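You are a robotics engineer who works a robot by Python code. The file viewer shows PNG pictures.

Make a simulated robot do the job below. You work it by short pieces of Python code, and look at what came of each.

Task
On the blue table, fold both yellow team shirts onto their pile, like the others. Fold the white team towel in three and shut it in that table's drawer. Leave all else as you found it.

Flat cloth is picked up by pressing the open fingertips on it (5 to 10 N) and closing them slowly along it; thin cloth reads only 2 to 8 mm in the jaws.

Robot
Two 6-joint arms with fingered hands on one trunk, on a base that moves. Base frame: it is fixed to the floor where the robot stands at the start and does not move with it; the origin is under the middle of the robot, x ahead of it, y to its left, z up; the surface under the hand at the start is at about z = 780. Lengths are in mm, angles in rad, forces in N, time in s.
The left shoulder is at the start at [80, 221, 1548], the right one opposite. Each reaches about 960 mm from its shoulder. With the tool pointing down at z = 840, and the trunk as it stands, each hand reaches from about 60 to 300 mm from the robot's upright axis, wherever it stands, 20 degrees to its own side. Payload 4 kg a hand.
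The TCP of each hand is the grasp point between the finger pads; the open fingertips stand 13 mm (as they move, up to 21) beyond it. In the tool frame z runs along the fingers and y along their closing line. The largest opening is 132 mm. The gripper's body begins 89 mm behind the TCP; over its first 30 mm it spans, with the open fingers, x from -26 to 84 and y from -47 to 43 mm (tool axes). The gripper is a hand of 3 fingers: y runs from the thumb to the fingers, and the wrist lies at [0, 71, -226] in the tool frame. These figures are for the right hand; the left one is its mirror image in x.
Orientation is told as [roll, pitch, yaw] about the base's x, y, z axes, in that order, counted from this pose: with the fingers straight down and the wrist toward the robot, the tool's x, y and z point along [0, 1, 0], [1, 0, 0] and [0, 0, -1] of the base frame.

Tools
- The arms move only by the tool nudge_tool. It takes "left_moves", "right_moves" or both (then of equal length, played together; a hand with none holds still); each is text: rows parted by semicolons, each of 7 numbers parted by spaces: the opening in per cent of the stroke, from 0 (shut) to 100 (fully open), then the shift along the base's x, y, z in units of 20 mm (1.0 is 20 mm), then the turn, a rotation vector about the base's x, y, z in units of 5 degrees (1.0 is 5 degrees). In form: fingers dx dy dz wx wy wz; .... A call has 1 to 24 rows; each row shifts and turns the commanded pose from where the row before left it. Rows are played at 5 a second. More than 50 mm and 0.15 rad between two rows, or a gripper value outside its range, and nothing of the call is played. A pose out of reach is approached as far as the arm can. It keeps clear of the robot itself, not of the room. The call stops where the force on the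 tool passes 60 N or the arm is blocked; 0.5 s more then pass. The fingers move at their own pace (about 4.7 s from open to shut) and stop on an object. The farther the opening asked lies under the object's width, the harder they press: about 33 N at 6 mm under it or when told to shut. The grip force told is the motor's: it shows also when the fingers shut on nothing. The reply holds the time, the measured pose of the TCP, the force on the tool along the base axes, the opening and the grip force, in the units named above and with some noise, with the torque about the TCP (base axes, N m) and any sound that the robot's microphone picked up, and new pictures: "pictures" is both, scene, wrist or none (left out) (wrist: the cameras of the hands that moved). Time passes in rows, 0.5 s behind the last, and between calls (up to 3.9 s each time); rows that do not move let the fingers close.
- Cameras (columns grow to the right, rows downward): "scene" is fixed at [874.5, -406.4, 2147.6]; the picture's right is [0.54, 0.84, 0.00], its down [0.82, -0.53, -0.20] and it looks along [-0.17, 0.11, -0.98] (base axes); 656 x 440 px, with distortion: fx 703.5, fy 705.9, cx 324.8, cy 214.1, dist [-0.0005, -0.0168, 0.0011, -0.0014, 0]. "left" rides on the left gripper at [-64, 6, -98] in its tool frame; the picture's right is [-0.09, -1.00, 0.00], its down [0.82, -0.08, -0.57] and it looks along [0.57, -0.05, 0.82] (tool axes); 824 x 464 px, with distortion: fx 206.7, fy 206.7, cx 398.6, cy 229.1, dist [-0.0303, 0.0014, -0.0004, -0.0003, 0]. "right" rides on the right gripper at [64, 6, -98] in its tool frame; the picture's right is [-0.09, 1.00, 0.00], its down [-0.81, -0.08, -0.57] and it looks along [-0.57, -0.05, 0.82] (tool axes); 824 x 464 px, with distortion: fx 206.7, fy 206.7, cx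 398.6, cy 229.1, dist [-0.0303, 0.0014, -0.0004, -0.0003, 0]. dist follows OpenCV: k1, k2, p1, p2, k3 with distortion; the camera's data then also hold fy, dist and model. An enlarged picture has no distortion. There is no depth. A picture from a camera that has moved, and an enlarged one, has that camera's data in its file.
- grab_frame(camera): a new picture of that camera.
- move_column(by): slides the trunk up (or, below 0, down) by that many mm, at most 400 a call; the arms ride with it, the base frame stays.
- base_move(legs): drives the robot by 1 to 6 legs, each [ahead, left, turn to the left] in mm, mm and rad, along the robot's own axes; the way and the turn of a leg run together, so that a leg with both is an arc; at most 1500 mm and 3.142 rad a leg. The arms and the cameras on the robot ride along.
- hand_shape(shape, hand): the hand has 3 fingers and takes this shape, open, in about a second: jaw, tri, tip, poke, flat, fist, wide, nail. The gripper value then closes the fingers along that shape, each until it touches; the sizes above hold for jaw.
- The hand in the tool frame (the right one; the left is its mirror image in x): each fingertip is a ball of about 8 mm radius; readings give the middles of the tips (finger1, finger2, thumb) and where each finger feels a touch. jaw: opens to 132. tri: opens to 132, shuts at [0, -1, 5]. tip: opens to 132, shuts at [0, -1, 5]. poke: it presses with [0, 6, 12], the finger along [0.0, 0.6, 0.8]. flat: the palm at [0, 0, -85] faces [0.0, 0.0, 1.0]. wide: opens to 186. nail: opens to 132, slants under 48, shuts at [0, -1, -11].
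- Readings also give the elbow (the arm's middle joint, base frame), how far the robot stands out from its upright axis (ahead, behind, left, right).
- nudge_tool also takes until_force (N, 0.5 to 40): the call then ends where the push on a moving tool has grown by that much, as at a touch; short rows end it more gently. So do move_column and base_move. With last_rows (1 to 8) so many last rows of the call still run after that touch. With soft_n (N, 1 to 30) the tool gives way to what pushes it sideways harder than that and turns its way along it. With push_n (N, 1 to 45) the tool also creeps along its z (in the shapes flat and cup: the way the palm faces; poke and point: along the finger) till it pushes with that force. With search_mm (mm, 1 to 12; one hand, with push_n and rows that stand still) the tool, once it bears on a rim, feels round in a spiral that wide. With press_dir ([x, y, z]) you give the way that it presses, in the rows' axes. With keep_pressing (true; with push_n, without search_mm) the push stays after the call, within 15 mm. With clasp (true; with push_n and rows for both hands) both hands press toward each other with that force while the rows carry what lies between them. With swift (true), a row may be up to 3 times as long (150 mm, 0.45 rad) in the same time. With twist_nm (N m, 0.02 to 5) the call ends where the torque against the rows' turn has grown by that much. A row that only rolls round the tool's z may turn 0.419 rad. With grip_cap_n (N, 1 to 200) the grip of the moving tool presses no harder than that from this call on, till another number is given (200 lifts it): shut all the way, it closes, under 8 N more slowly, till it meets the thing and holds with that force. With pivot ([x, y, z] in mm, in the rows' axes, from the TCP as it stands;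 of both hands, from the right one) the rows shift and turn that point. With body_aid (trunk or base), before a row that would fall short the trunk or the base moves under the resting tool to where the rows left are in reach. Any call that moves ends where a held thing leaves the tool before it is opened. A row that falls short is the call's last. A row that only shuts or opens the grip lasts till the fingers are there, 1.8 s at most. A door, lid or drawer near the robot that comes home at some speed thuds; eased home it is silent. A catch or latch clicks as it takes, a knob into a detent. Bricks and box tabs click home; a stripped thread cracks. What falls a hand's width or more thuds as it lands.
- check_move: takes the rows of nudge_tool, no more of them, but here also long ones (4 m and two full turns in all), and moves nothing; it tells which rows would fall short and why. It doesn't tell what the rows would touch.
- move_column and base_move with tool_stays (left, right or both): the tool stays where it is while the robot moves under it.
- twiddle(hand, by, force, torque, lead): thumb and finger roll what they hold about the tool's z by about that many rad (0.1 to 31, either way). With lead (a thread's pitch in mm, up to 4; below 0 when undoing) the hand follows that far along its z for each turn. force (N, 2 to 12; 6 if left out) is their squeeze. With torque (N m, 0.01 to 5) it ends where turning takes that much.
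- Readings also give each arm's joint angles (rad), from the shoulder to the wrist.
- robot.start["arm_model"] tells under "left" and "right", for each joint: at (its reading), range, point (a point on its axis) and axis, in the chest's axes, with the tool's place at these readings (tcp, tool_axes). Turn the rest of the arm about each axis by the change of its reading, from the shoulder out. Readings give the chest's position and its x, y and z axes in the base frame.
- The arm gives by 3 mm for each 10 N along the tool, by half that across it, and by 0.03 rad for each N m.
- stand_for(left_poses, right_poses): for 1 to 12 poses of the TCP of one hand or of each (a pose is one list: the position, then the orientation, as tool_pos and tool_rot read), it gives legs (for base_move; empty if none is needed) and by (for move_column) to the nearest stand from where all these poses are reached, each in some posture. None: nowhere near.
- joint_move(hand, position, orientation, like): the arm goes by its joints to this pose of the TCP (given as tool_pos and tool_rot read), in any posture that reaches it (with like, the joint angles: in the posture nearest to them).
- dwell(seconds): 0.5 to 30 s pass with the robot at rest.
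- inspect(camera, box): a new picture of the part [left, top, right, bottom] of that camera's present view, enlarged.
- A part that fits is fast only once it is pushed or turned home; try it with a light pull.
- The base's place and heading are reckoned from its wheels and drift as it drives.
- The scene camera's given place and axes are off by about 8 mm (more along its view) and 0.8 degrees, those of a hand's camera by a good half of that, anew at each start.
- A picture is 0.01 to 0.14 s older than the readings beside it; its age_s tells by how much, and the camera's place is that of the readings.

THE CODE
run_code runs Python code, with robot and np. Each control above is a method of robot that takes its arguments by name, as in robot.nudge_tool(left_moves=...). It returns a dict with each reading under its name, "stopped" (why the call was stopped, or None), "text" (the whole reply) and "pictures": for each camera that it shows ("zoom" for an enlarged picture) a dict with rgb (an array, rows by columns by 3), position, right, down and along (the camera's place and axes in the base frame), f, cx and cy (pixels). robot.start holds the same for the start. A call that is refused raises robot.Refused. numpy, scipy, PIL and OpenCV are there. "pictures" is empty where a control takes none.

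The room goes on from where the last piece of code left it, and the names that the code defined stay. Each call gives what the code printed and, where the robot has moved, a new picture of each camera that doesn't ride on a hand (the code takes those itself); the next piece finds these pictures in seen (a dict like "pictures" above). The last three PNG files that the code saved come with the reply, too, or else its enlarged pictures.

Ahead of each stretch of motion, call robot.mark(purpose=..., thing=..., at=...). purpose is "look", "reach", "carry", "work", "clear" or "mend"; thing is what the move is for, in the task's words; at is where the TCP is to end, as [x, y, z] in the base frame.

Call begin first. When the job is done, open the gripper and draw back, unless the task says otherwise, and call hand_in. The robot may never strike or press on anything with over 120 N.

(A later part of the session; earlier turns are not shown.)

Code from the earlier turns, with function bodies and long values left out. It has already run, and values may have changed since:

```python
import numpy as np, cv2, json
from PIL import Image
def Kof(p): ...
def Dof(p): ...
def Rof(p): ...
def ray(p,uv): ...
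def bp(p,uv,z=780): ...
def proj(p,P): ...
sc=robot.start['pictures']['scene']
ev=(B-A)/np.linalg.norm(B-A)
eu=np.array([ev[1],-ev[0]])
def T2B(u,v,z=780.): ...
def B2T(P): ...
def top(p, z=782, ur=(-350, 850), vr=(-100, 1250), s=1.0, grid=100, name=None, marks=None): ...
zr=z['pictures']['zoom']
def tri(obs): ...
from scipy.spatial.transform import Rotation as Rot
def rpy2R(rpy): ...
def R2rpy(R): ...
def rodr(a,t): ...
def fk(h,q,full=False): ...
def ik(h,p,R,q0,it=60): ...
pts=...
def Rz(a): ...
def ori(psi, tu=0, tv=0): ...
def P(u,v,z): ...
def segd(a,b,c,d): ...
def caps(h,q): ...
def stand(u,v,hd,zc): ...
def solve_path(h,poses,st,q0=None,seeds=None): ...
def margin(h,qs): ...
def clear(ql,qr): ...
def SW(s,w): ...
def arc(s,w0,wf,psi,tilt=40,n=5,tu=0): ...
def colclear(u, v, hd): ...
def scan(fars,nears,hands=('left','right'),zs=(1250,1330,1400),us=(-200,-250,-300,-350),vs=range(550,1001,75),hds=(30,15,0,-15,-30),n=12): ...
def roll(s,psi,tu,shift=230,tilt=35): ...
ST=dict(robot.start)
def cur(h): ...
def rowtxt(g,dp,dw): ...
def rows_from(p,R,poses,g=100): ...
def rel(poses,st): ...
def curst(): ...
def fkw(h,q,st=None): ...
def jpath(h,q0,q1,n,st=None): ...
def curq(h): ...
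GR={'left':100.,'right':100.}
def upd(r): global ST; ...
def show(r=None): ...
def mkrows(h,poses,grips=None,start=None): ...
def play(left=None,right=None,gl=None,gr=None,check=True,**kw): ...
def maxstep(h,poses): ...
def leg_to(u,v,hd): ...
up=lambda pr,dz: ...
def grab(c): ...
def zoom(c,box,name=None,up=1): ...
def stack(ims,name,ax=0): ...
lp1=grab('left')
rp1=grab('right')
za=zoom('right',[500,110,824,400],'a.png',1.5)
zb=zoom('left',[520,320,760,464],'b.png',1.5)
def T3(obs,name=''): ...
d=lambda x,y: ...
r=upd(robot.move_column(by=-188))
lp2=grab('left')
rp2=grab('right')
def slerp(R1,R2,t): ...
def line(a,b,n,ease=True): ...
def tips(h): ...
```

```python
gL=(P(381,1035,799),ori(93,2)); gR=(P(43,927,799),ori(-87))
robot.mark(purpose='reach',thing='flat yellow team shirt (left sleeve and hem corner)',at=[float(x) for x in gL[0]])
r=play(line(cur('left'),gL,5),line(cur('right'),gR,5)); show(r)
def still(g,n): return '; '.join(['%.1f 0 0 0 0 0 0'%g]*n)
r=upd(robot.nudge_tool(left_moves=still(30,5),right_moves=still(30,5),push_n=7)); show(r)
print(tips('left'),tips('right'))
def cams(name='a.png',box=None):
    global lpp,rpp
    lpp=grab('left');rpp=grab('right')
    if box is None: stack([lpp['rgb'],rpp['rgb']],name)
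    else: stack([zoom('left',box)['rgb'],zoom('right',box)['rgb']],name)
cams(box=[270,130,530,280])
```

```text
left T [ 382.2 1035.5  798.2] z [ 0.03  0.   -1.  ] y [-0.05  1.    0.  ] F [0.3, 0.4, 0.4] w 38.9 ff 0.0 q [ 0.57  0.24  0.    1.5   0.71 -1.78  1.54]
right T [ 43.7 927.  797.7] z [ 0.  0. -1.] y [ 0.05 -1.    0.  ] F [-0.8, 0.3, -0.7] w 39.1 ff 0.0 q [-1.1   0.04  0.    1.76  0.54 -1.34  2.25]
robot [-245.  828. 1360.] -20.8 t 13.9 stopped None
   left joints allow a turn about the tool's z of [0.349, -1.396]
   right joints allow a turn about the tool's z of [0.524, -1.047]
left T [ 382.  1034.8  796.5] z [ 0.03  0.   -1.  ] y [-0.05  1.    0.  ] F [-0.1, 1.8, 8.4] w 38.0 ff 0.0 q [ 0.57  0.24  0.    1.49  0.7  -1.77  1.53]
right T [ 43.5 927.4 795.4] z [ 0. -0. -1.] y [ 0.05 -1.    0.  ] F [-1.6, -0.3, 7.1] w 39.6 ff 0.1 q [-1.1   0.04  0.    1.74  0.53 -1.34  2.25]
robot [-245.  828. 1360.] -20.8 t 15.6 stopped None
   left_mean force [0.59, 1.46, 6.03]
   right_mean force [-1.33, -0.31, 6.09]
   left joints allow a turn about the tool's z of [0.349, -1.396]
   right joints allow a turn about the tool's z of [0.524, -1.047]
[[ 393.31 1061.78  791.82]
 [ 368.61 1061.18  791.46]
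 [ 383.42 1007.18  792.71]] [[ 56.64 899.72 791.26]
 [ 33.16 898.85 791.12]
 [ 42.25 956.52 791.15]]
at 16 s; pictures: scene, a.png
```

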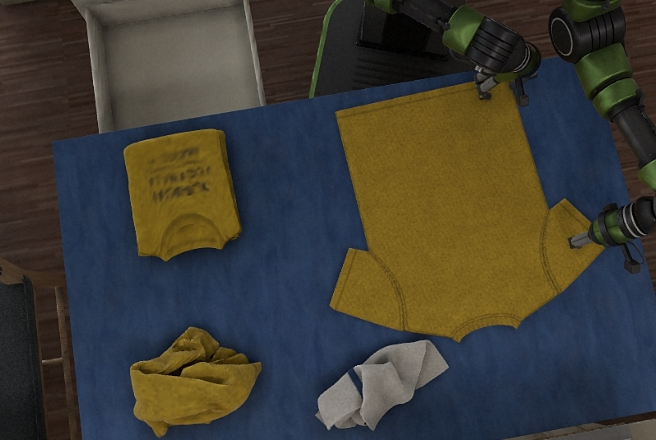

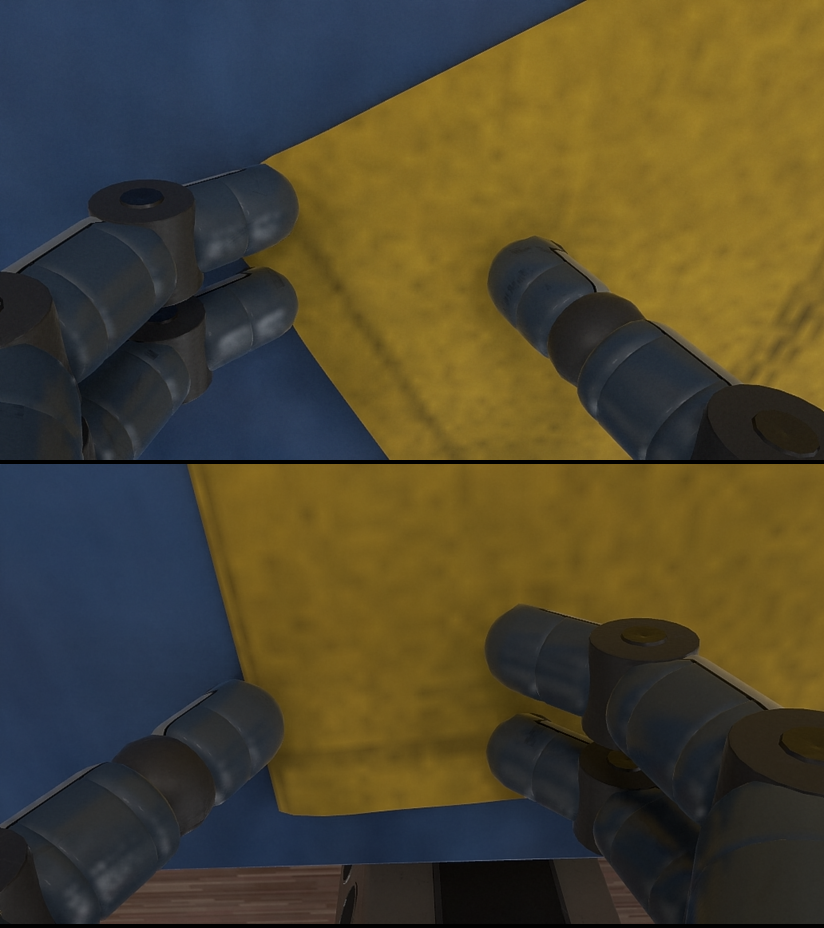

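```python
def TV(du,dv,dz=0): return np.array([*(eu*du+ev*dv),dz])
def closerows(g0,d,n=8,hold=3):
    gs=np.linspace(g0,0,n+1)[1:]
    return '; '.join([rowtxt(g,np.array(d)/n,[0,0,0]) for g in gs]+['0 0 0 0 0 0 0']*hold)
robot.mark(purpose='work',thing='flat yellow team shirt: pinch and fold the left side in',at=[float(x) for x in P(*SW(375,-50),805)])
r=upd(robot.nudge_tool(left_moves=closerows(30,TV(0,-10)),right_moves=closerows(30,TV(0,-10)),push_n=7)); GR.update(left=0,right=0); show(r)
print(ST['left_fingertips'],ST['right_fingertips'])
cams(box=[270,130,530,280])
```

```text
left T [ 383.  1025.   793.3] z [ 0.03  0.   -1.  ] y [-0.05  1.    0.  ] F [0.6, 1.9, 7.4] w 10.1 ff 32.9 q [ 0.55  0.24  0.    1.49  0.71 -1.75  1.54]
right T [ 43.6 918.  792.5] z [ 0.  0. -1.] y [ 0.06 -1.   -0.  ] F [0.3, 2.0, 6.9] w 10.4 ff 33.1 q [-1.08  0.02  0.    1.76  0.55 -1.34  2.22]
robot [-245.  828. 1360.] -20.8 t 18.1 stopped None
   left_mean force [0.71, 1.79, 7.17]
   right_mean force [0.1, 2.19, 8.28]
   left joints allow a turn about the tool's z of [0.349, -1.396]
   right joints allow a turn about the tool's z of [0.524, -1.047]
[[-12.3, 7.1, 2.5], [11.6, 7.0, 1.6], [0.0, -2.8, -2.0]] [[11.6, 5.6, 1.2], [-11.4, 5.9, 2.1], [0.1, -3.0, -2.2]]
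at 18 s; pictures: scene, a.png
```

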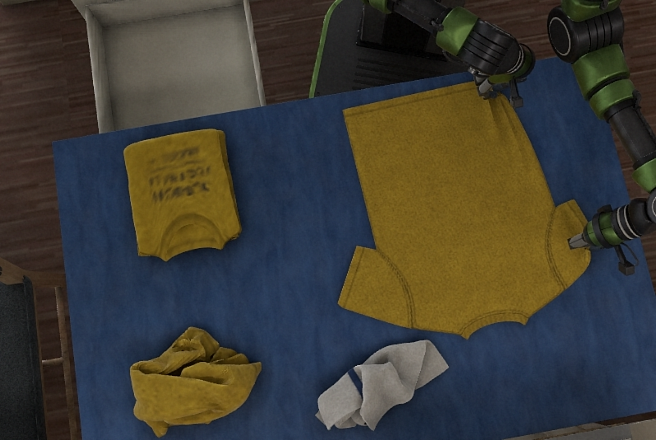

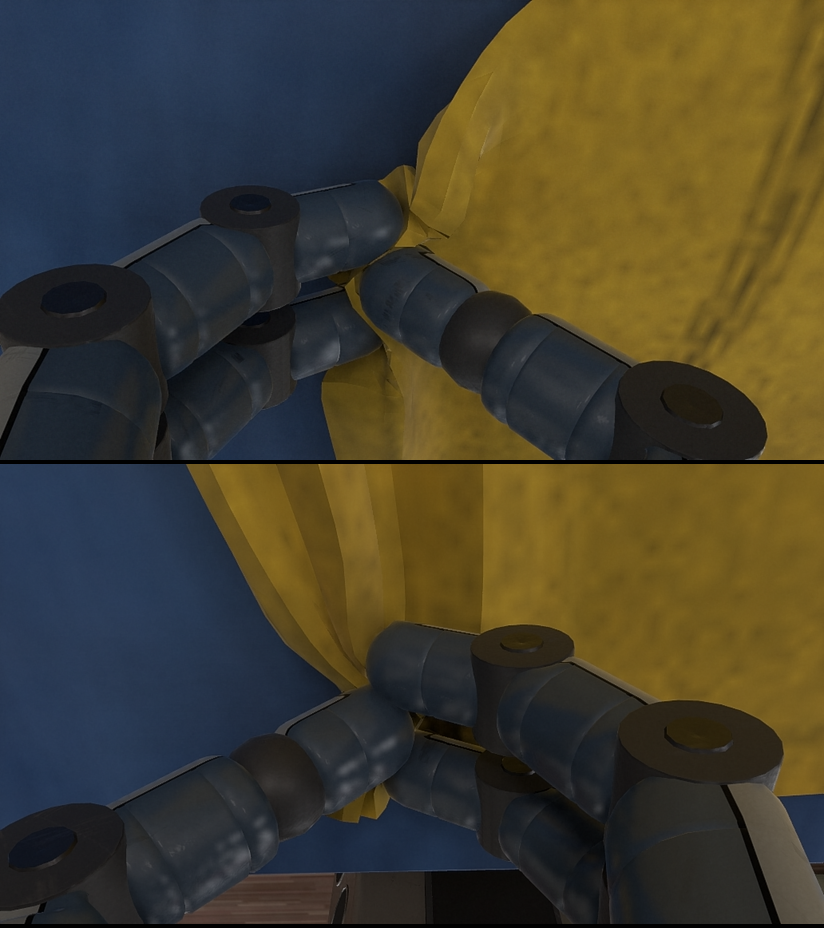

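```python
from scipy.optimize import least_squares
def adj(p,x):
    q=dict(p); R=Rot.from_rotvec(x[3:]).as_matrix(); c0=np.array(p['position'],float)
    q['position']=c0+x[:3]
    for k in('right','down','along'): q[k]=R@np.array(p[k],float)
    return q
sc_px=np.array([pts[k] for k in('hemL','hemR','slL2','slL1','neckL','neckR','tabNL','slR2')])/2-.25
sc_T=np.array([[17,957,782],[33.5,593,782],[386,1076,782],[290,1008,782],[519,862,782],[524,748,782],[1,1135,780],[413,517,782]])
W=np.array([T2B(*t) for t in sc_T])
def resid(x): return np.r_[((proj(adj(sc,x),W)-sc_px)/1.0).ravel(),x[:3]/12,x[3:]/0.014]
sol=least_squares(resid,np.zeros(6),x_scale=[10,10,10,.01,.01,.01]); SX=sol.x; print(SX,np.degrees(SX[3:]),sol.fun[:16].round(1))
SOFF=np.zeros(3)   # later odometry drift
def fixs(p):
    q=adj(p,SX); q['position']=q['position']+SOFF; return q
def scn(): return fixs(grab('scene'))
def szoom(box): return fixs(zoom('scene',box))
im=top(szoom([320,40,656,360]),z=783,ur=(-40,600),vr=(450,1150),s=1.5,grid=50,name='a.png')
```

```text
Traceback (most recent call last):
  File "code21", line 8, in <module>
    sc_px=np.array([pts[k] for k in('hemL','hemR','slL2','slL1','neckL','neckR','tabNL','slR2')])/2-.25
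                    ~~~^^^
IndexError: only integers, slices (`:`), ellipsis (`...`), numpy.newaxis (`None`) and integer or boolean arrays are valid indices
at 18 s; pictures: none, as the robot has not moved
```

```python
sc_px=np.array([(1016,149),(671,223),(1219,483),(1130,396),(1034,658),(918,685),(1183,108),(659,612)])/2-.25
sc_T=np.array([[17,957,782],[33.5,593,782],[386,1076,782],[290,1008,782],[519,862,782],[524,748,782],[1,1135,780],[413,517,782]])
W=np.array([T2B(*t) for t in sc_T])
def resid(x): return np.r_[((proj(adj(sc,x),W)-sc_px)/1.0).ravel(),x[:3]/12,x[3:]/0.014]
sol=least_squares(resid,np.zeros(6),x_scale=[10,10,10,.01,.01,.01]); SX=sol.x; print(SX,np.degrees(SX[3:]),sol.fun[:16].round(1))
SOFF=np.zeros(3)   # later odometry drift
def fixs(p):
    q=adj(p,SX); q['position']=q['position']+SOFF; return q
def scn(): return fixs(grab('scene'))
def szoom(box): return fixs(zoom('scene',box))
im=top(szoom([320,40,656,360]),z=783,ur=(-40,600),vr=(450,1150),s=1.5,grid=50,name='a.png')
```

```text
[ -2.72  21.48 -13.98  -0.    -0.    -0.  ] [-0.03 -0.23 -0.08] [ 0.5  0.2 -1.1 -0.4  0.2  0.  -0.7  1.7  1.  -0.1  0.9 -0.5 -0.9  0.2  0.1 -1.3]
at 18 s; pictures: a.png
```

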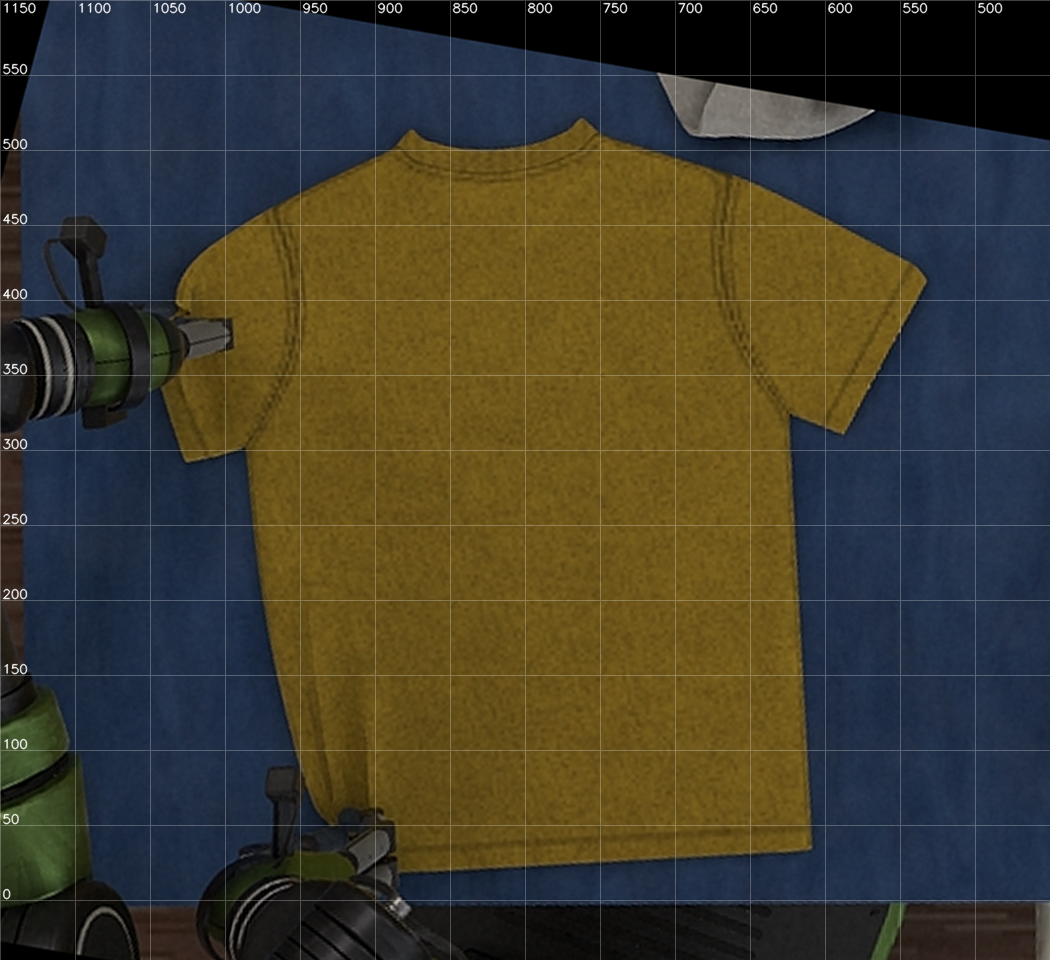

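```python
S0=np.array([24.,791.]); sa=np.radians(3.2)
def ease(n):
    ts=np.linspace(0,1,n+1)[1:]; return 0.5*ts+0.5*(1-np.cos(np.pi*ts))/2
def arcpath(h,pe,Re,H,n):
    p,R=cur(h); out=[]
    for t in ease(n):
        a=np.pi*t; f=(1-np.cos(a))/2
        out.append((p+(pe-p)*f+np.array([0,0,H*np.sin(a)]),slerp(R,Re,t)))
    return out
eL=(P(*SW(372,-15),815),ori(93,10,38)); eR=(P(*SW(27,48),813),ori(-87,0,42))
L=arcpath('left',*eL,100,16); Rr=arcpath('right',*eR,48,16)
print(maxstep('left',L),maxstep('right',Rr))
r=play(L,Rr); show(r)
cams()
im=top(szoom([320,40,656,360]),z=783,ur=(-40,600),vr=(450,1150),s=1.5,grid=50,name='b.png')
```

```text
(np.float64(29.03243084661236), np.float64(0.05393361474147616)) (np.float64(11.214442870736974), np.float64(0.058332214008481376))
left T [394.8 795.6 812.1] z [ 0.16  0.61 -0.78] y [-0.1   0.79  0.6 ] F [-0.6, 2.0, 1.3] w 9.0 ff 32.4 q [-0.22  0.41  0.    1.28 -0.07 -1.5   2.13]
right T [ 48.1 837.8 810.4] z [-0.    0.66 -0.75] y [ 0.05 -0.75 -0.66] F [0.5, -0.1, -2.5] w 6.3 ff 33.1 q [-0.51 -0.21  0.    1.74  1.43 -1.45  1.51]
robot [-245.  828. 1360.] -20.8 t 22.3 stopped None
   left joints allow a turn about the tool's z of [1.571, -0.698]
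   right joints allow a turn about the tool's z of [1.222, -1.047]
at 22 s; pictures: scene, a.png, b.png
```

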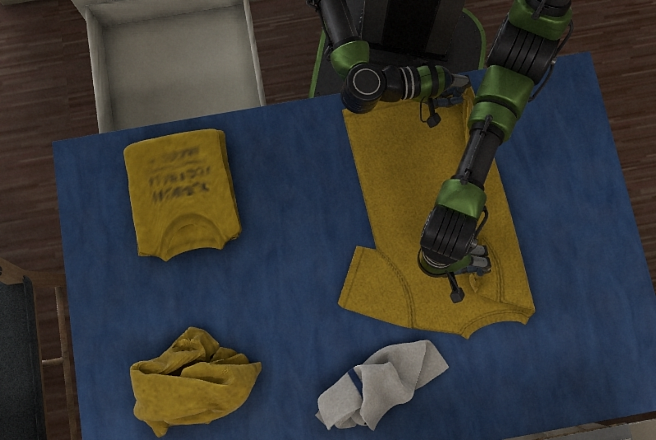

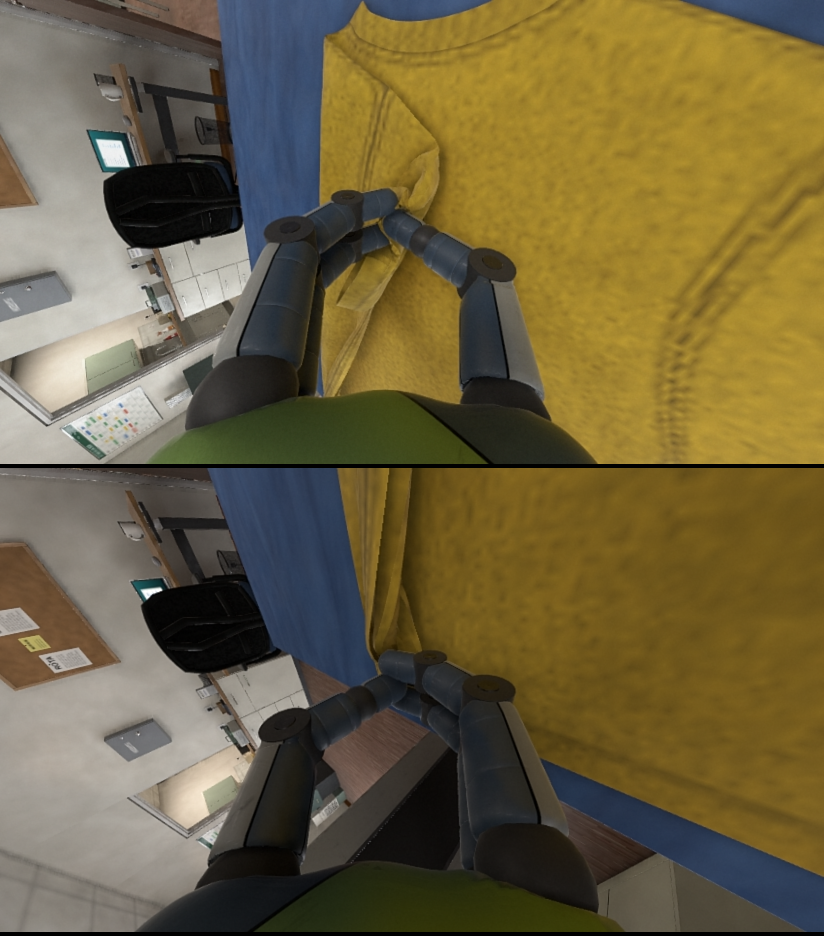

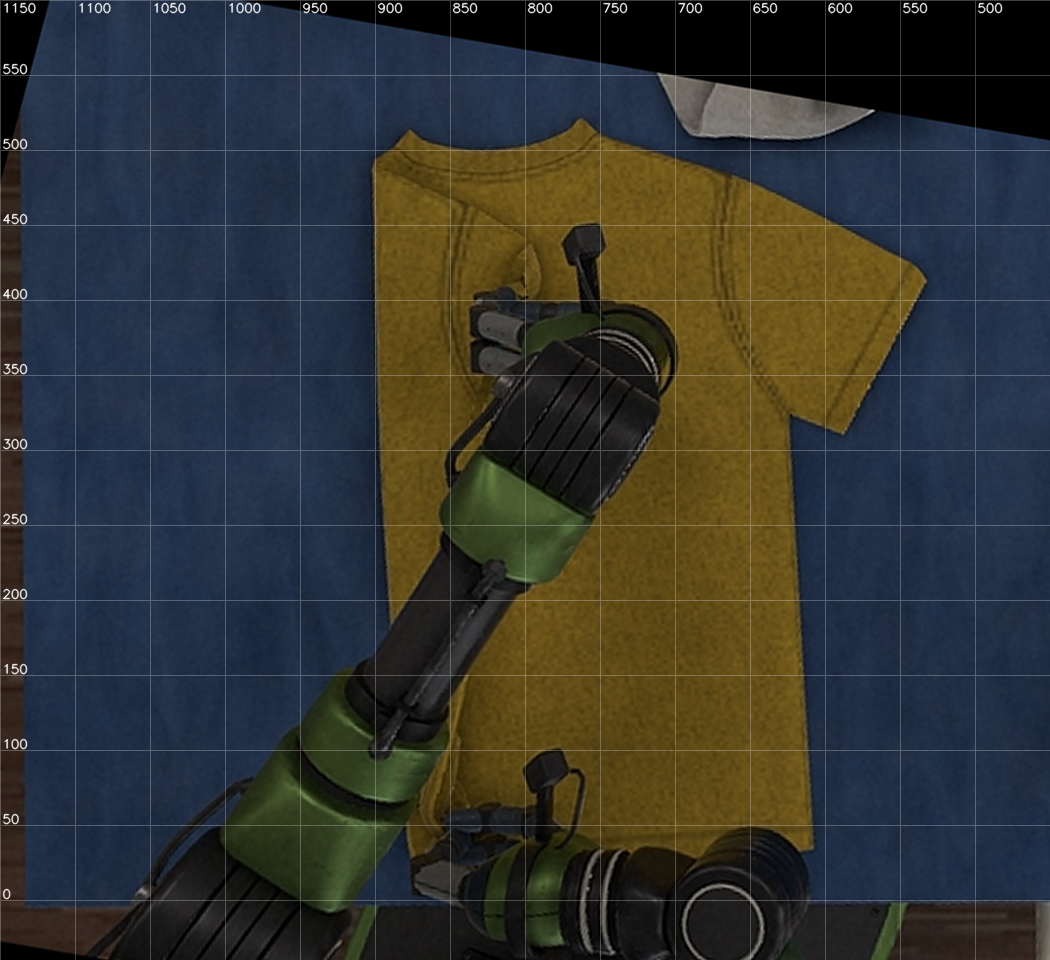

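```python
zoom('right',[290,0,530,260],'a.png',1.5);zoom('left',[280,100,520,400],'b.png',1.5)
```

```text
at 22 s; pictures: a.png, b.png
```

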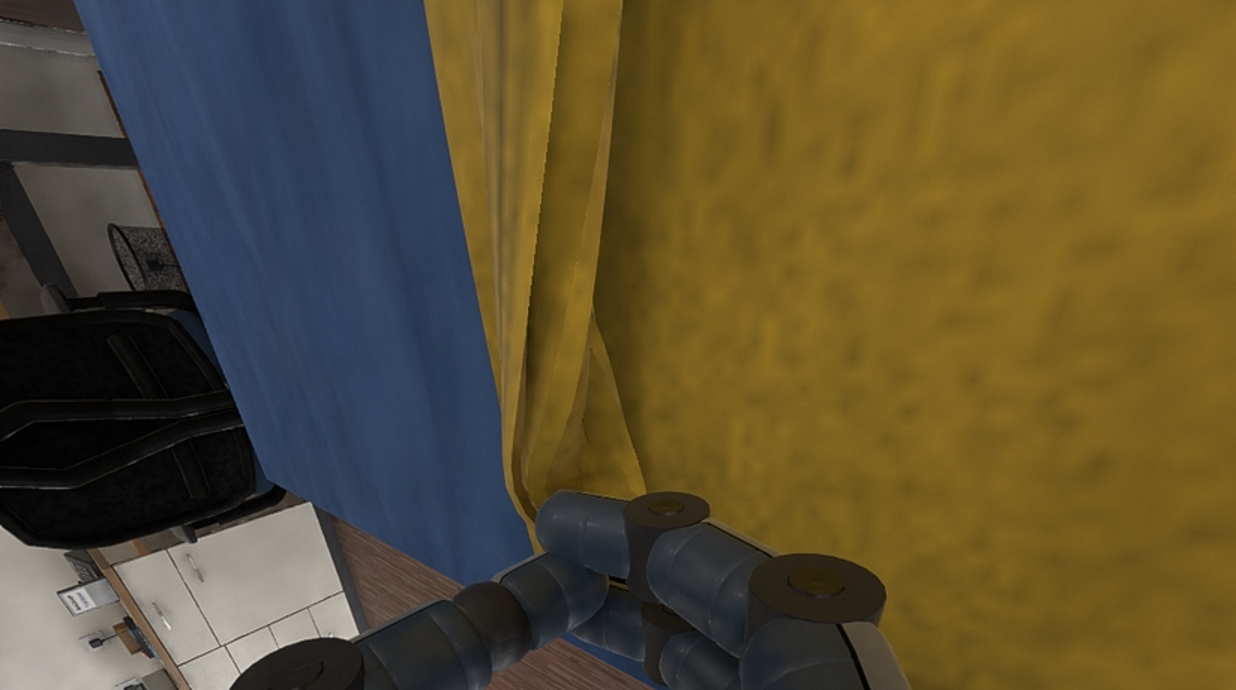

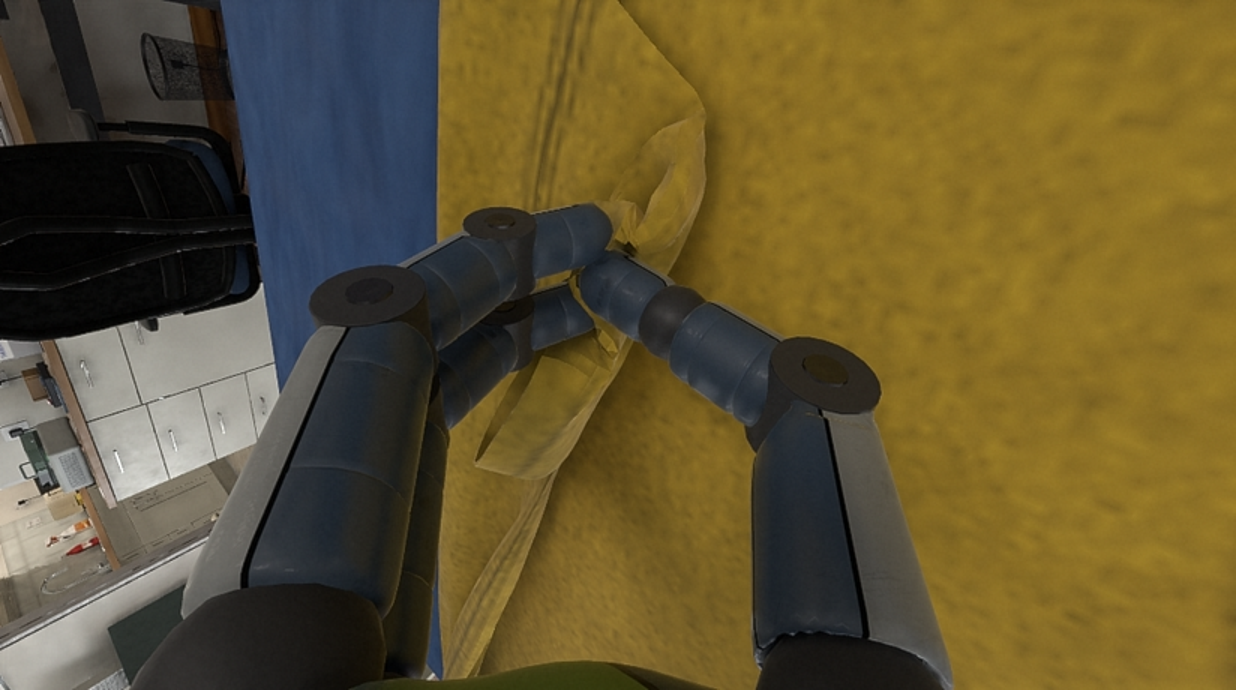

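```python
pl,Rl=cur('left');pr,Rr_=cur('right')
L=line((pl,Rl),(pl+TV(-1,30,-5),Rl),5); Rr=line((pr,Rr_),(pr+TV(-1,24,-4),Rr_),5)
L+= [L[-1]]*5; Rr+=[Rr[-1]]*5
g=[0]*5+[10,18,24,24,24]
r=play(L,Rr,g,g); show(r)
cams()
im=top(szoom([320,40,656,360]),z=783,ur=(-40,600),vr=(450,1150),s=1.5,grid=50,name='b.png')
```

```text
left T [394.3 825.3 812.1] z [ 0.16  0.61 -0.78] y [-0.11  0.8   0.6 ] F [-0.9, 4.9, 12.2] w 31.1 ff 0.0 q [-0.17  0.36  0.    1.34 -0.06 -1.51  2.08]
right T [ 47.1 863.4 810.3] z [ 0.    0.66 -0.75] y [ 0.05 -0.75 -0.66] F [1.3, 1.8, 9.0] w 31.7 ff 0.1 q [-0.59 -0.19  0.    1.72  1.43 -1.37  1.52]
robot [-245.  828. 1360.] -20.8 t 25.9 stopped None
   left_mean force [-0.72, 3.89, 8.94]
   right_mean force [1.23, 1.47, 4.54]
   left joints allow a turn about the tool's z of [1.047, -0.873]
   right joints allow a turn about the tool's z of [1.222, -1.222]
at 27 s; pictures: scene, a.png, b.png
```

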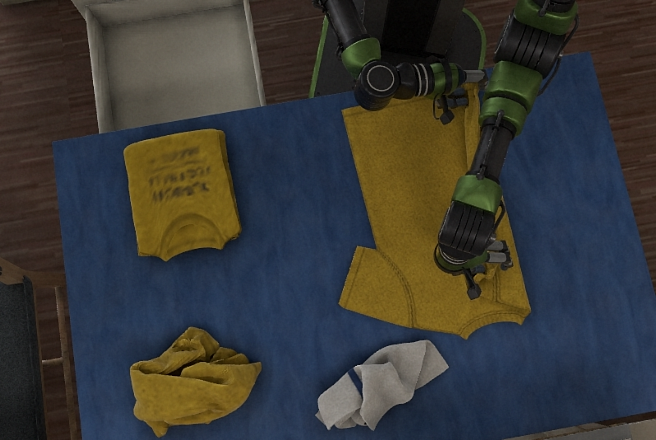

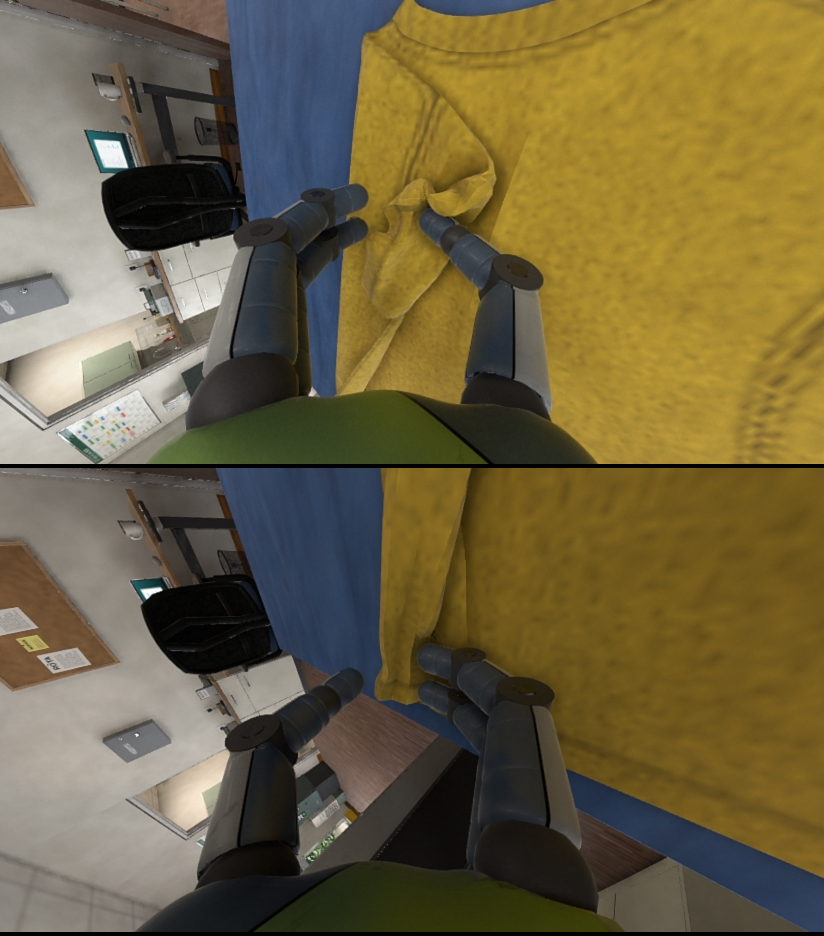

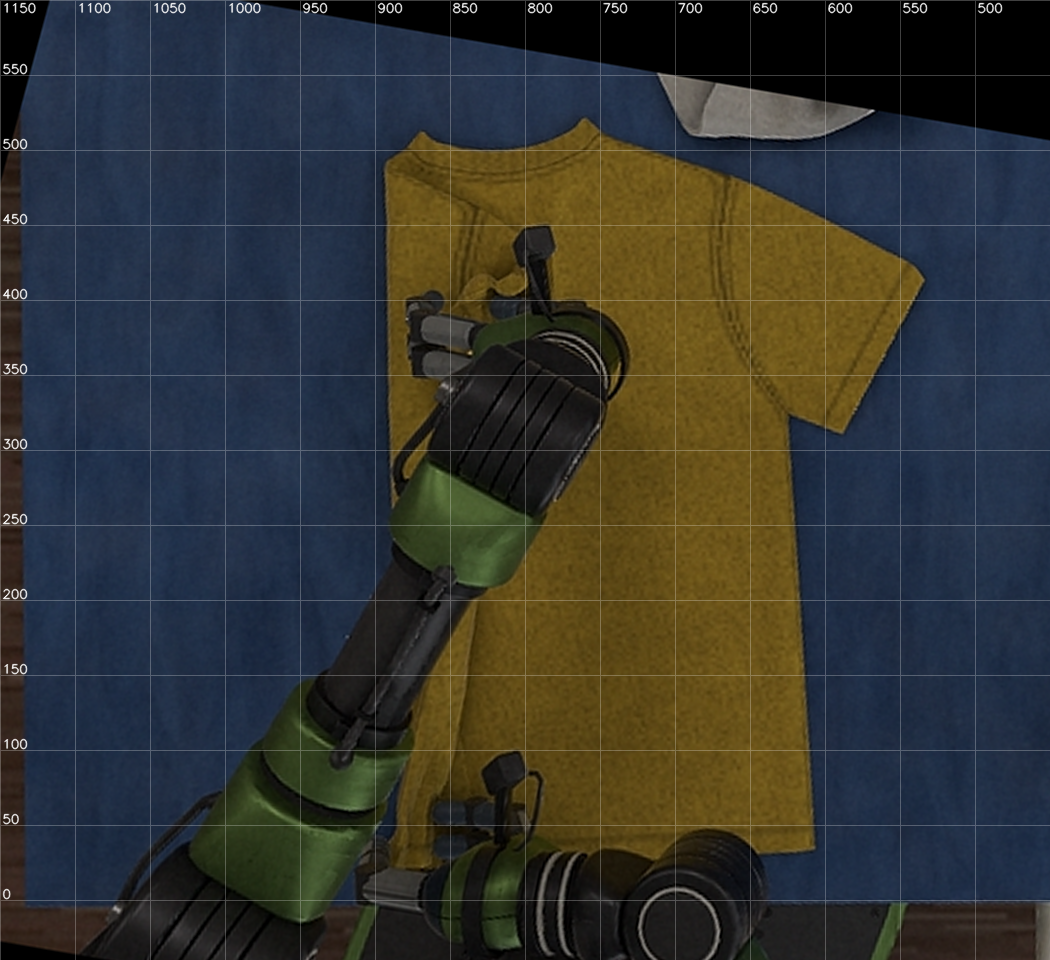

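```python
from scipy.interpolate import CubicSpline
def spline(h,wps,n,start=None,wt=None):
    # smooth path through waypoints (p,R); timing by distance, eased at both ends
    pts_=[start or cur(h)]+list(wps)
    if wt is None:
        d=[max(1.,np.linalg.norm(b[0]-a[0])+200*np.linalg.norm(Rot.from_matrix(b[1]@a[1].T).as_rotvec())) for a,b in zip(pts_[:-1],pts_[1:])]
    else: d=wt
    T=np.r_[0,np.cumsum(d)]/sum(d)
    from scipy.interpolate import PchipInterpolator
    cs=PchipInterpolator(T,np.array([p for p,_ in pts_]))
    out=[]
    for t in ease(n):
        i=min(len(d)-1,np.searchsorted(T,t,side='right')-1)
        out.append((cs(t),slerp(pts_[i][1],pts_[i+1][1],min(1,(t-T[i])/(T[i+1]-T[i])))))
    return out
pl,Rl=cur('left');pr,Rr_=cur('right')
robot.mark(purpose='reach',thing='flat yellow team shirt (folded left edge)',at=[float(x) for x in P(460,885,870)])
L=spline('left',[(pl+TV(0,-4,8),Rl),(pl+TV(0,-22,40),Rl),(P(450,885,880),ori(93,12,5))],14)
Rr=spline('right',[(pr+TV(0,-4,8),Rr_),(pr+TV(0,-22,40),Rr_),(P(50,875,880),ori(-87,0,5))],14)
print(maxstep('left',L),maxstep('right',Rr))
r=play(L,Rr); show(r)
cams()
stack([top(lpp,z=788,ur=(150,540),vr=(740,960),s=2.2,grid=20),top(rpp,z=788,ur=(-20,200),vr=(740,960),s=2.2,grid=20)],'b.png',1)
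```

```text
(np.float64(17.17035311181372), np.float64(0.06275838504515292)) (np.float64(16.217202102970447), np.float64(0.07389205760429837))
left T [450.5 886.3 875.2] z [ 0.21  0.09 -0.97] y [-0.06  1.    0.08] F [-0.1, 0.2, -0.1] w 31.3 ff 0.0 q [ 0.22  0.33  0.    1.6   0.57 -1.59  1.79]
right T [ 49.4 875.1 875.4] z [-0.    0.09 -1.  ] y [ 0.05 -0.99 -0.09] F [-0.7, -0.4, -0.6] w 30.8 ff 0.1 q [-0.93 -0.02  0.    2.03  0.66 -1.55  2.24]
robot [-245.  828. 1360.] -20.8 t 30.8 stopped None
   left joints allow a turn about the tool's z of [0.698, -1.047]
   right joints allow a turn about the tool's z of [0.698, -0.698]
at 31 s; pictures: scene, a.png, b.png
```

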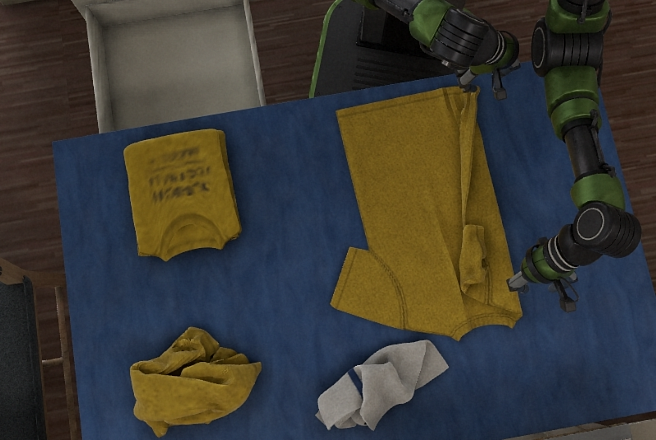

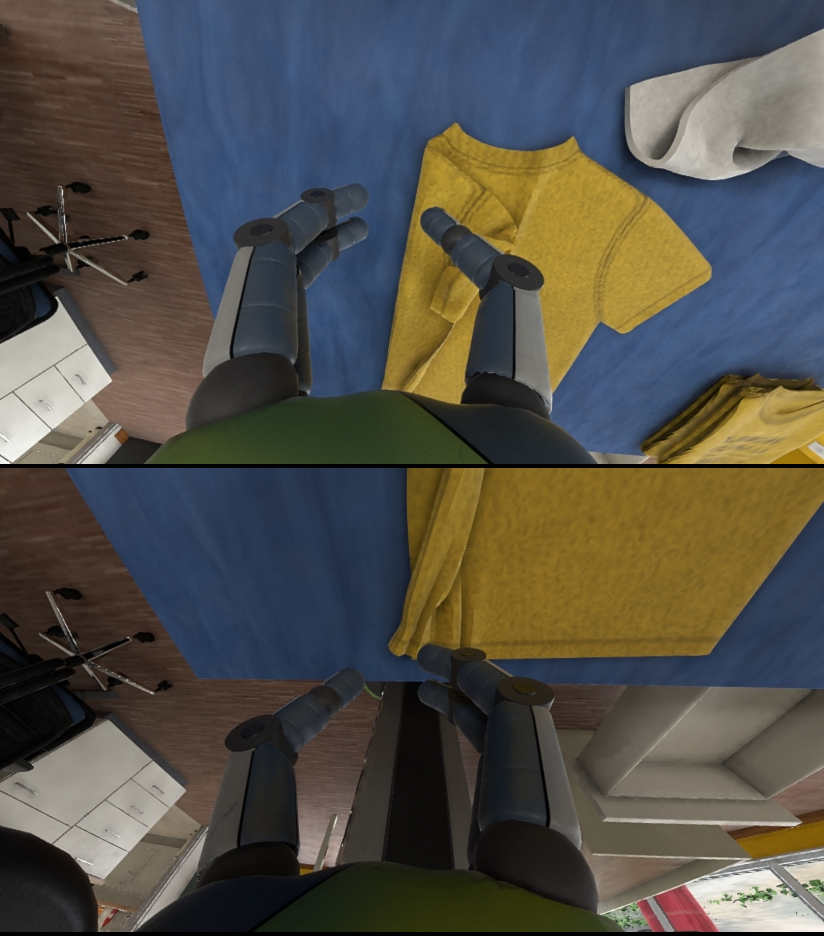

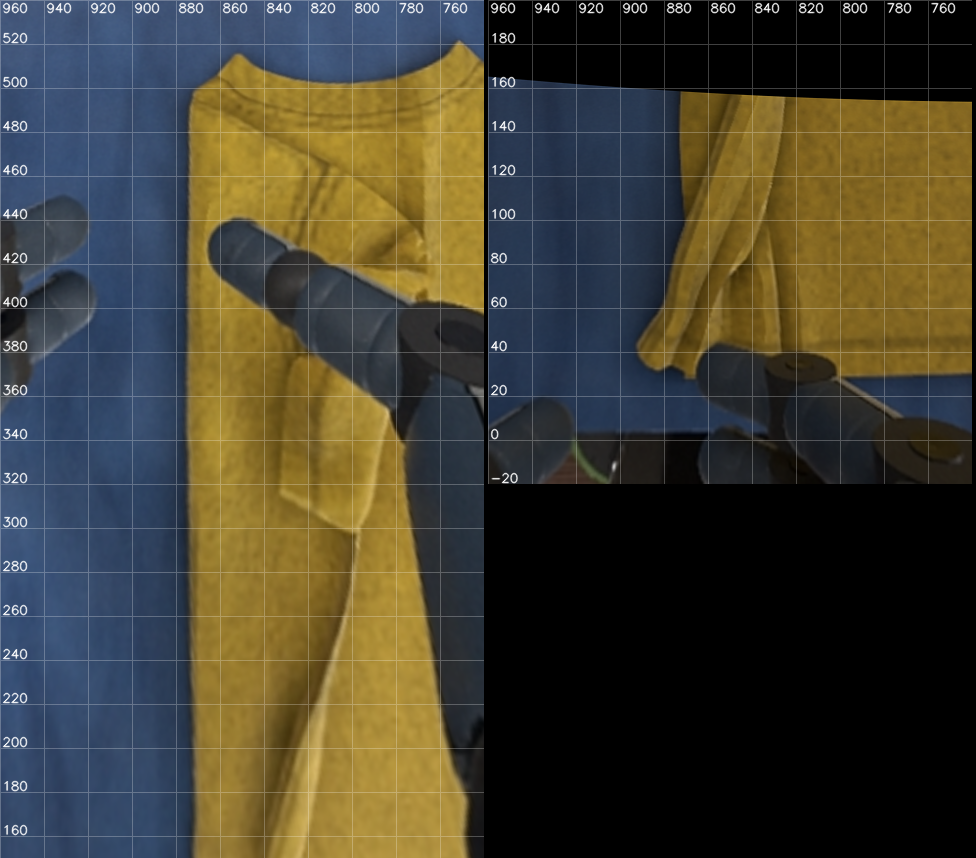

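```python
def stop_(ur=(-40,600),vr=(450,1150),s=1.5,name='a.png',z=785,grid=50,gain=1.5):
    cs=np.array([T2B(u,v,z) for u in ur for v in vr]); uv=proj(fixs(sc),cs)
    box=[max(0,uv[:,0].min()),max(0,uv[:,1].min()),min(656,uv[:,0].max()),min(440,uv[:,1].max())]
    p=szoom(box); p['rgb']=np.clip(p['rgb'].astype(float)*gain,0,255).astype(np.uint8)
    return top(p,z=z,ur=ur,vr=vr,s=s,grid=grid,name=name)
def tiles(ur,vr,s=2,name='a.png',z=785,grid=50,gain=1.5,n=(2,2)):
    rows=[]
    us=np.linspace(ur[1],ur[0],n[0]+1).round();vs=np.linspace(vr[1],vr[0],n[1]+1).round()
    for i in range(n[0]):
        rows.append(np.concatenate([stop_((us[i+1],us[i]),(vs[j+1],vs[j]),s,None,z,0,gain)[:int((us[i]-us[i+1])*s),:int((vs[j]-vs[j+1])*s)] for j in range(n[1])],1))
    im=np.ascontiguousarray(np.concatenate(rows,0))
    if grid:
        ov=im.copy()
        for u in range(int(np.ceil(ur[0]/grid))*grid,int(ur[1])+1,grid):
            y=int((ur[1]-u)*s); cv2.line(ov,(0,y),(im.shape[1],y),(255,255,255),1)
        for v in range(int(np.ceil(vr[0]/grid))*grid,int(vr[1])+1,grid):
            x=int((vr[1]-v)*s); cv2.line(ov,(x,0),(x,im.shape[0]),(255,255,255),1)
        im=cv2.addWeighted(ov,.2,im,.8,0)
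        for u in range(int(np.ceil(ur[0]/grid))*grid,int(ur[1])+1,grid):
            y=int((ur[1]-u)*s); cv2.putText(im,str(u),(2,y-2),0,.42,(255,255,255),1,cv2.LINE_AA)
        for v in range(int(np.ceil(vr[0]/grid))*grid,int(vr[1])+1,grid):
            x=int((vr[1]-v)*s); cv2.putText(im,str(v),(x+2,12),0,.42,(255,255,255),1,cv2.LINE_AA)
    if name: Image.fromarray(im).save(name)
    return im
_=tiles((-20,560),(480,960),2)
```

```text
at 31 s; pictures: a.png
```

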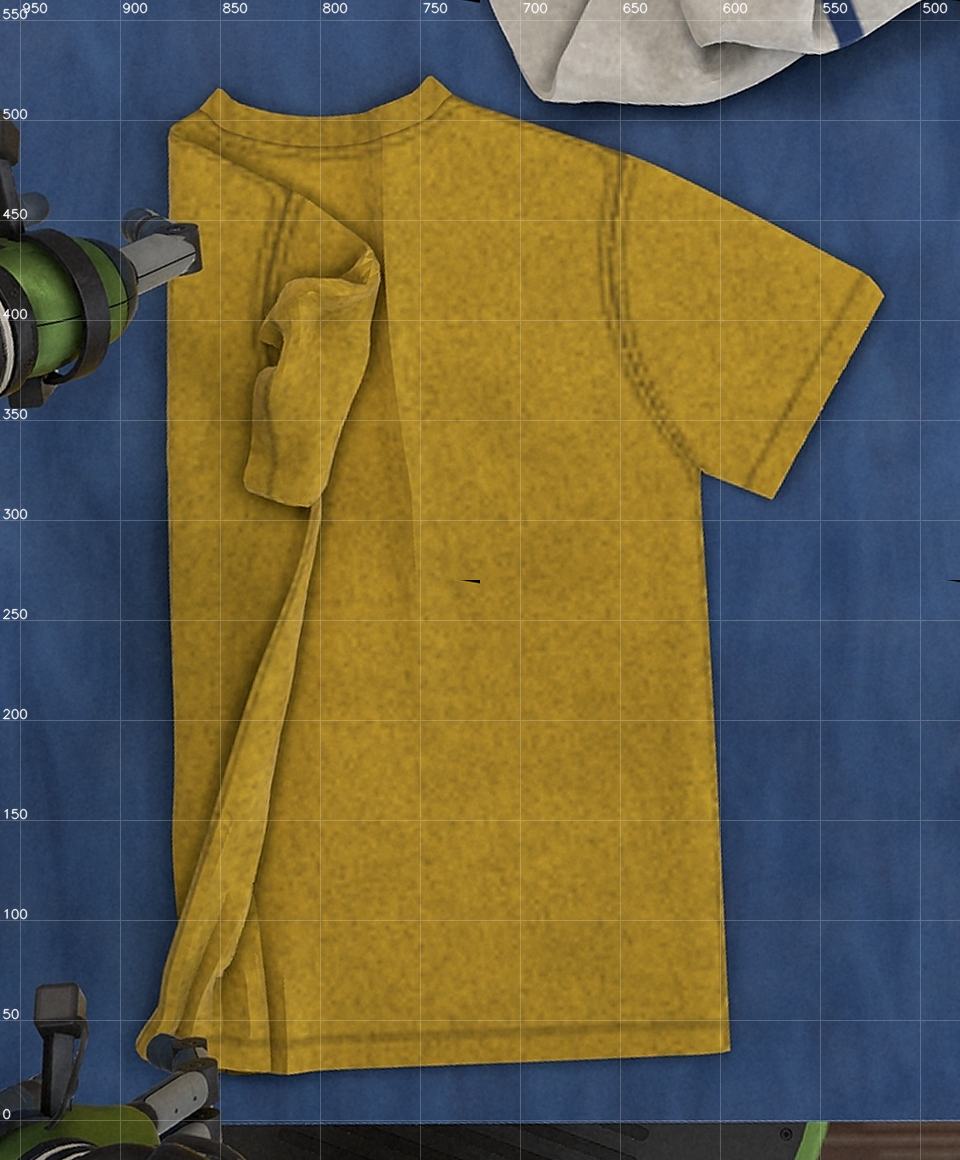

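```python
z1=zoom('left',[390,130,580,340],'a.png',1.3); z2=zoom('right',[350,60,520,210],'b.png',1.3)
z3=szoom([440,205,530,310]); Image.fromarray(np.clip(z3['rgb']*1.5,0,255).astype(np.uint8)).resize((853,577),Image.BICUBIC).save('c.png')
```

```text
at 31 s; pictures: a.png, b.png, c.png
```

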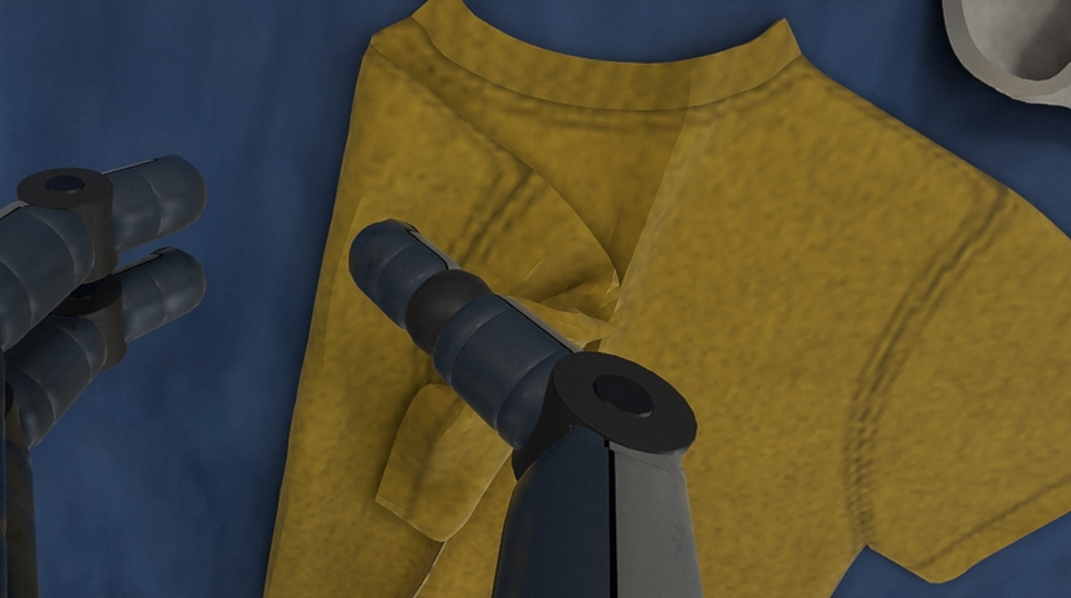

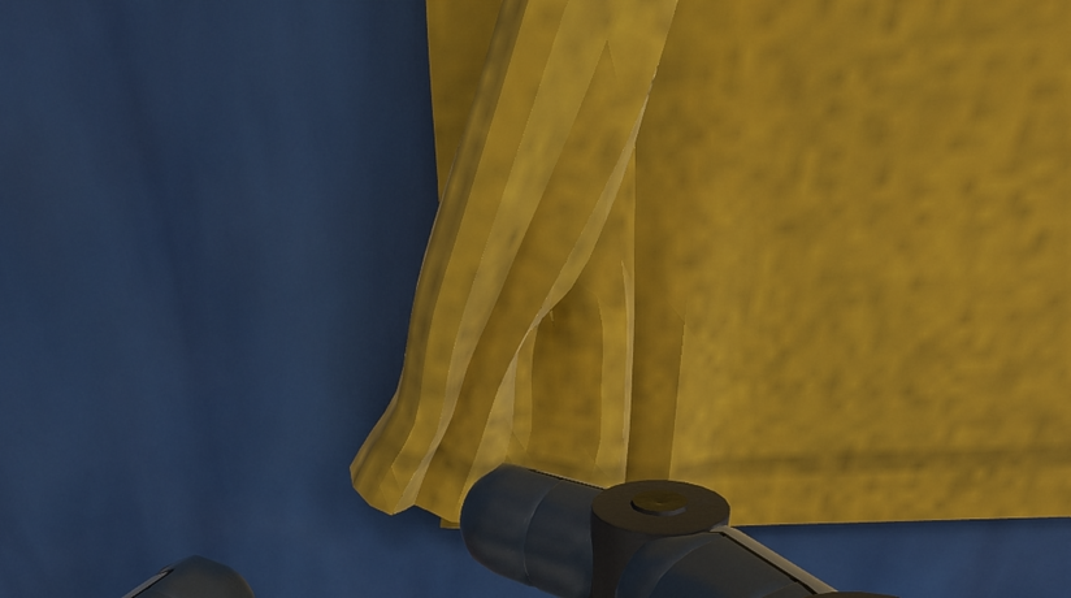

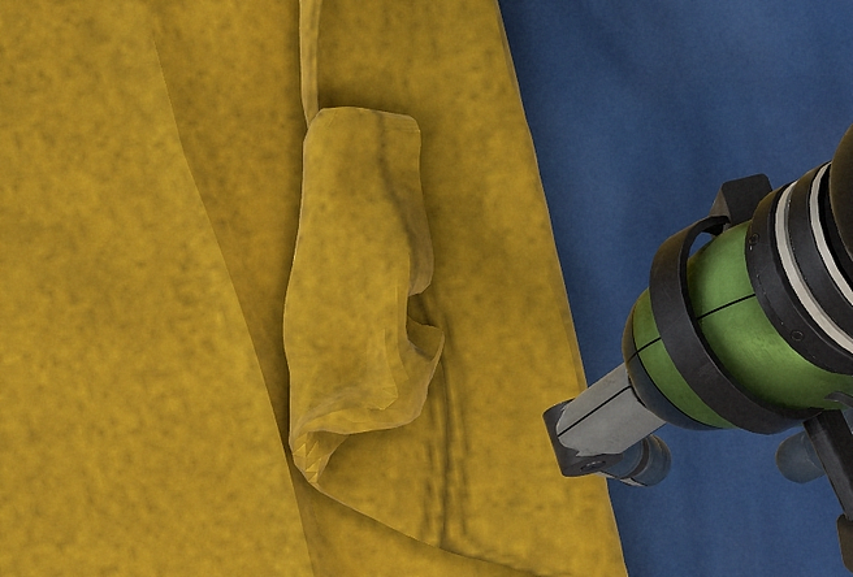

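```python
gL=(P(392,826,800),ori(93,5)); gR=(P(46,886,798),ori(-87))
robot.mark(purpose='mend',thing='flat yellow team shirt: take the cuff and hem tips to lay the left flap flat',at=[float(x) for x in gL[0]])
L=spline('left',[up(gL,30),gL],9);Rr=spline('right',[up(gR,30),gR],9)
r=play(L+[gL],Rr+[gR],17,15); show(r)
print(tips('left'),tips('right'))
cams(box=[270,130,530,280])
```

```text
STOP stopped in row 5 (left hand): the arm was blocked (arm near the other arm); the commanded pose is now the measured one
left T [425.  859.9 870.2] z [ 0.17  0.07 -0.98] y [-0.06  1.    0.06] F [0.1, 0.5, 0.5] w 22.1 ff 0.2 q [ 0.17  0.3   0.    1.64  0.58 -1.59  1.86]
right T [ 48.1 880.9 862.9] z [ 0.    0.06 -1.  ] y [ 0.05 -1.   -0.06] F [-1.2, 0.2, -0.6] w 20.3 ff 0.0 q [-0.96 -0.02  0.    2.    0.62 -1.52  2.24]
robot [-245.  828. 1360.] -20.8 t 32.1 stopped stopped in row 5 (left hand): the arm was blocked (arm near the other arm); the commanded pose is now the measured one
   left joints allow a turn about the tool's z of [0.698, -0.524]
   right joints allow a turn about the tool's z of [0.698, -0.524]
   stops so far 1
   stopped in row 5 (left hand) the arm was blocked (arm near the other arm); the commanded pose is now the measured one
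[[436.05 878.7  868.38]
 [413.41 877.38 864.53]
 [427.23 839.86 865.41]] [[ 61.03 863.97 856.63]
 [ 37.47 862.48 856.72]
 [ 47.25 901.07 860.37]]
at 32 s; pictures: scene, a.png
```

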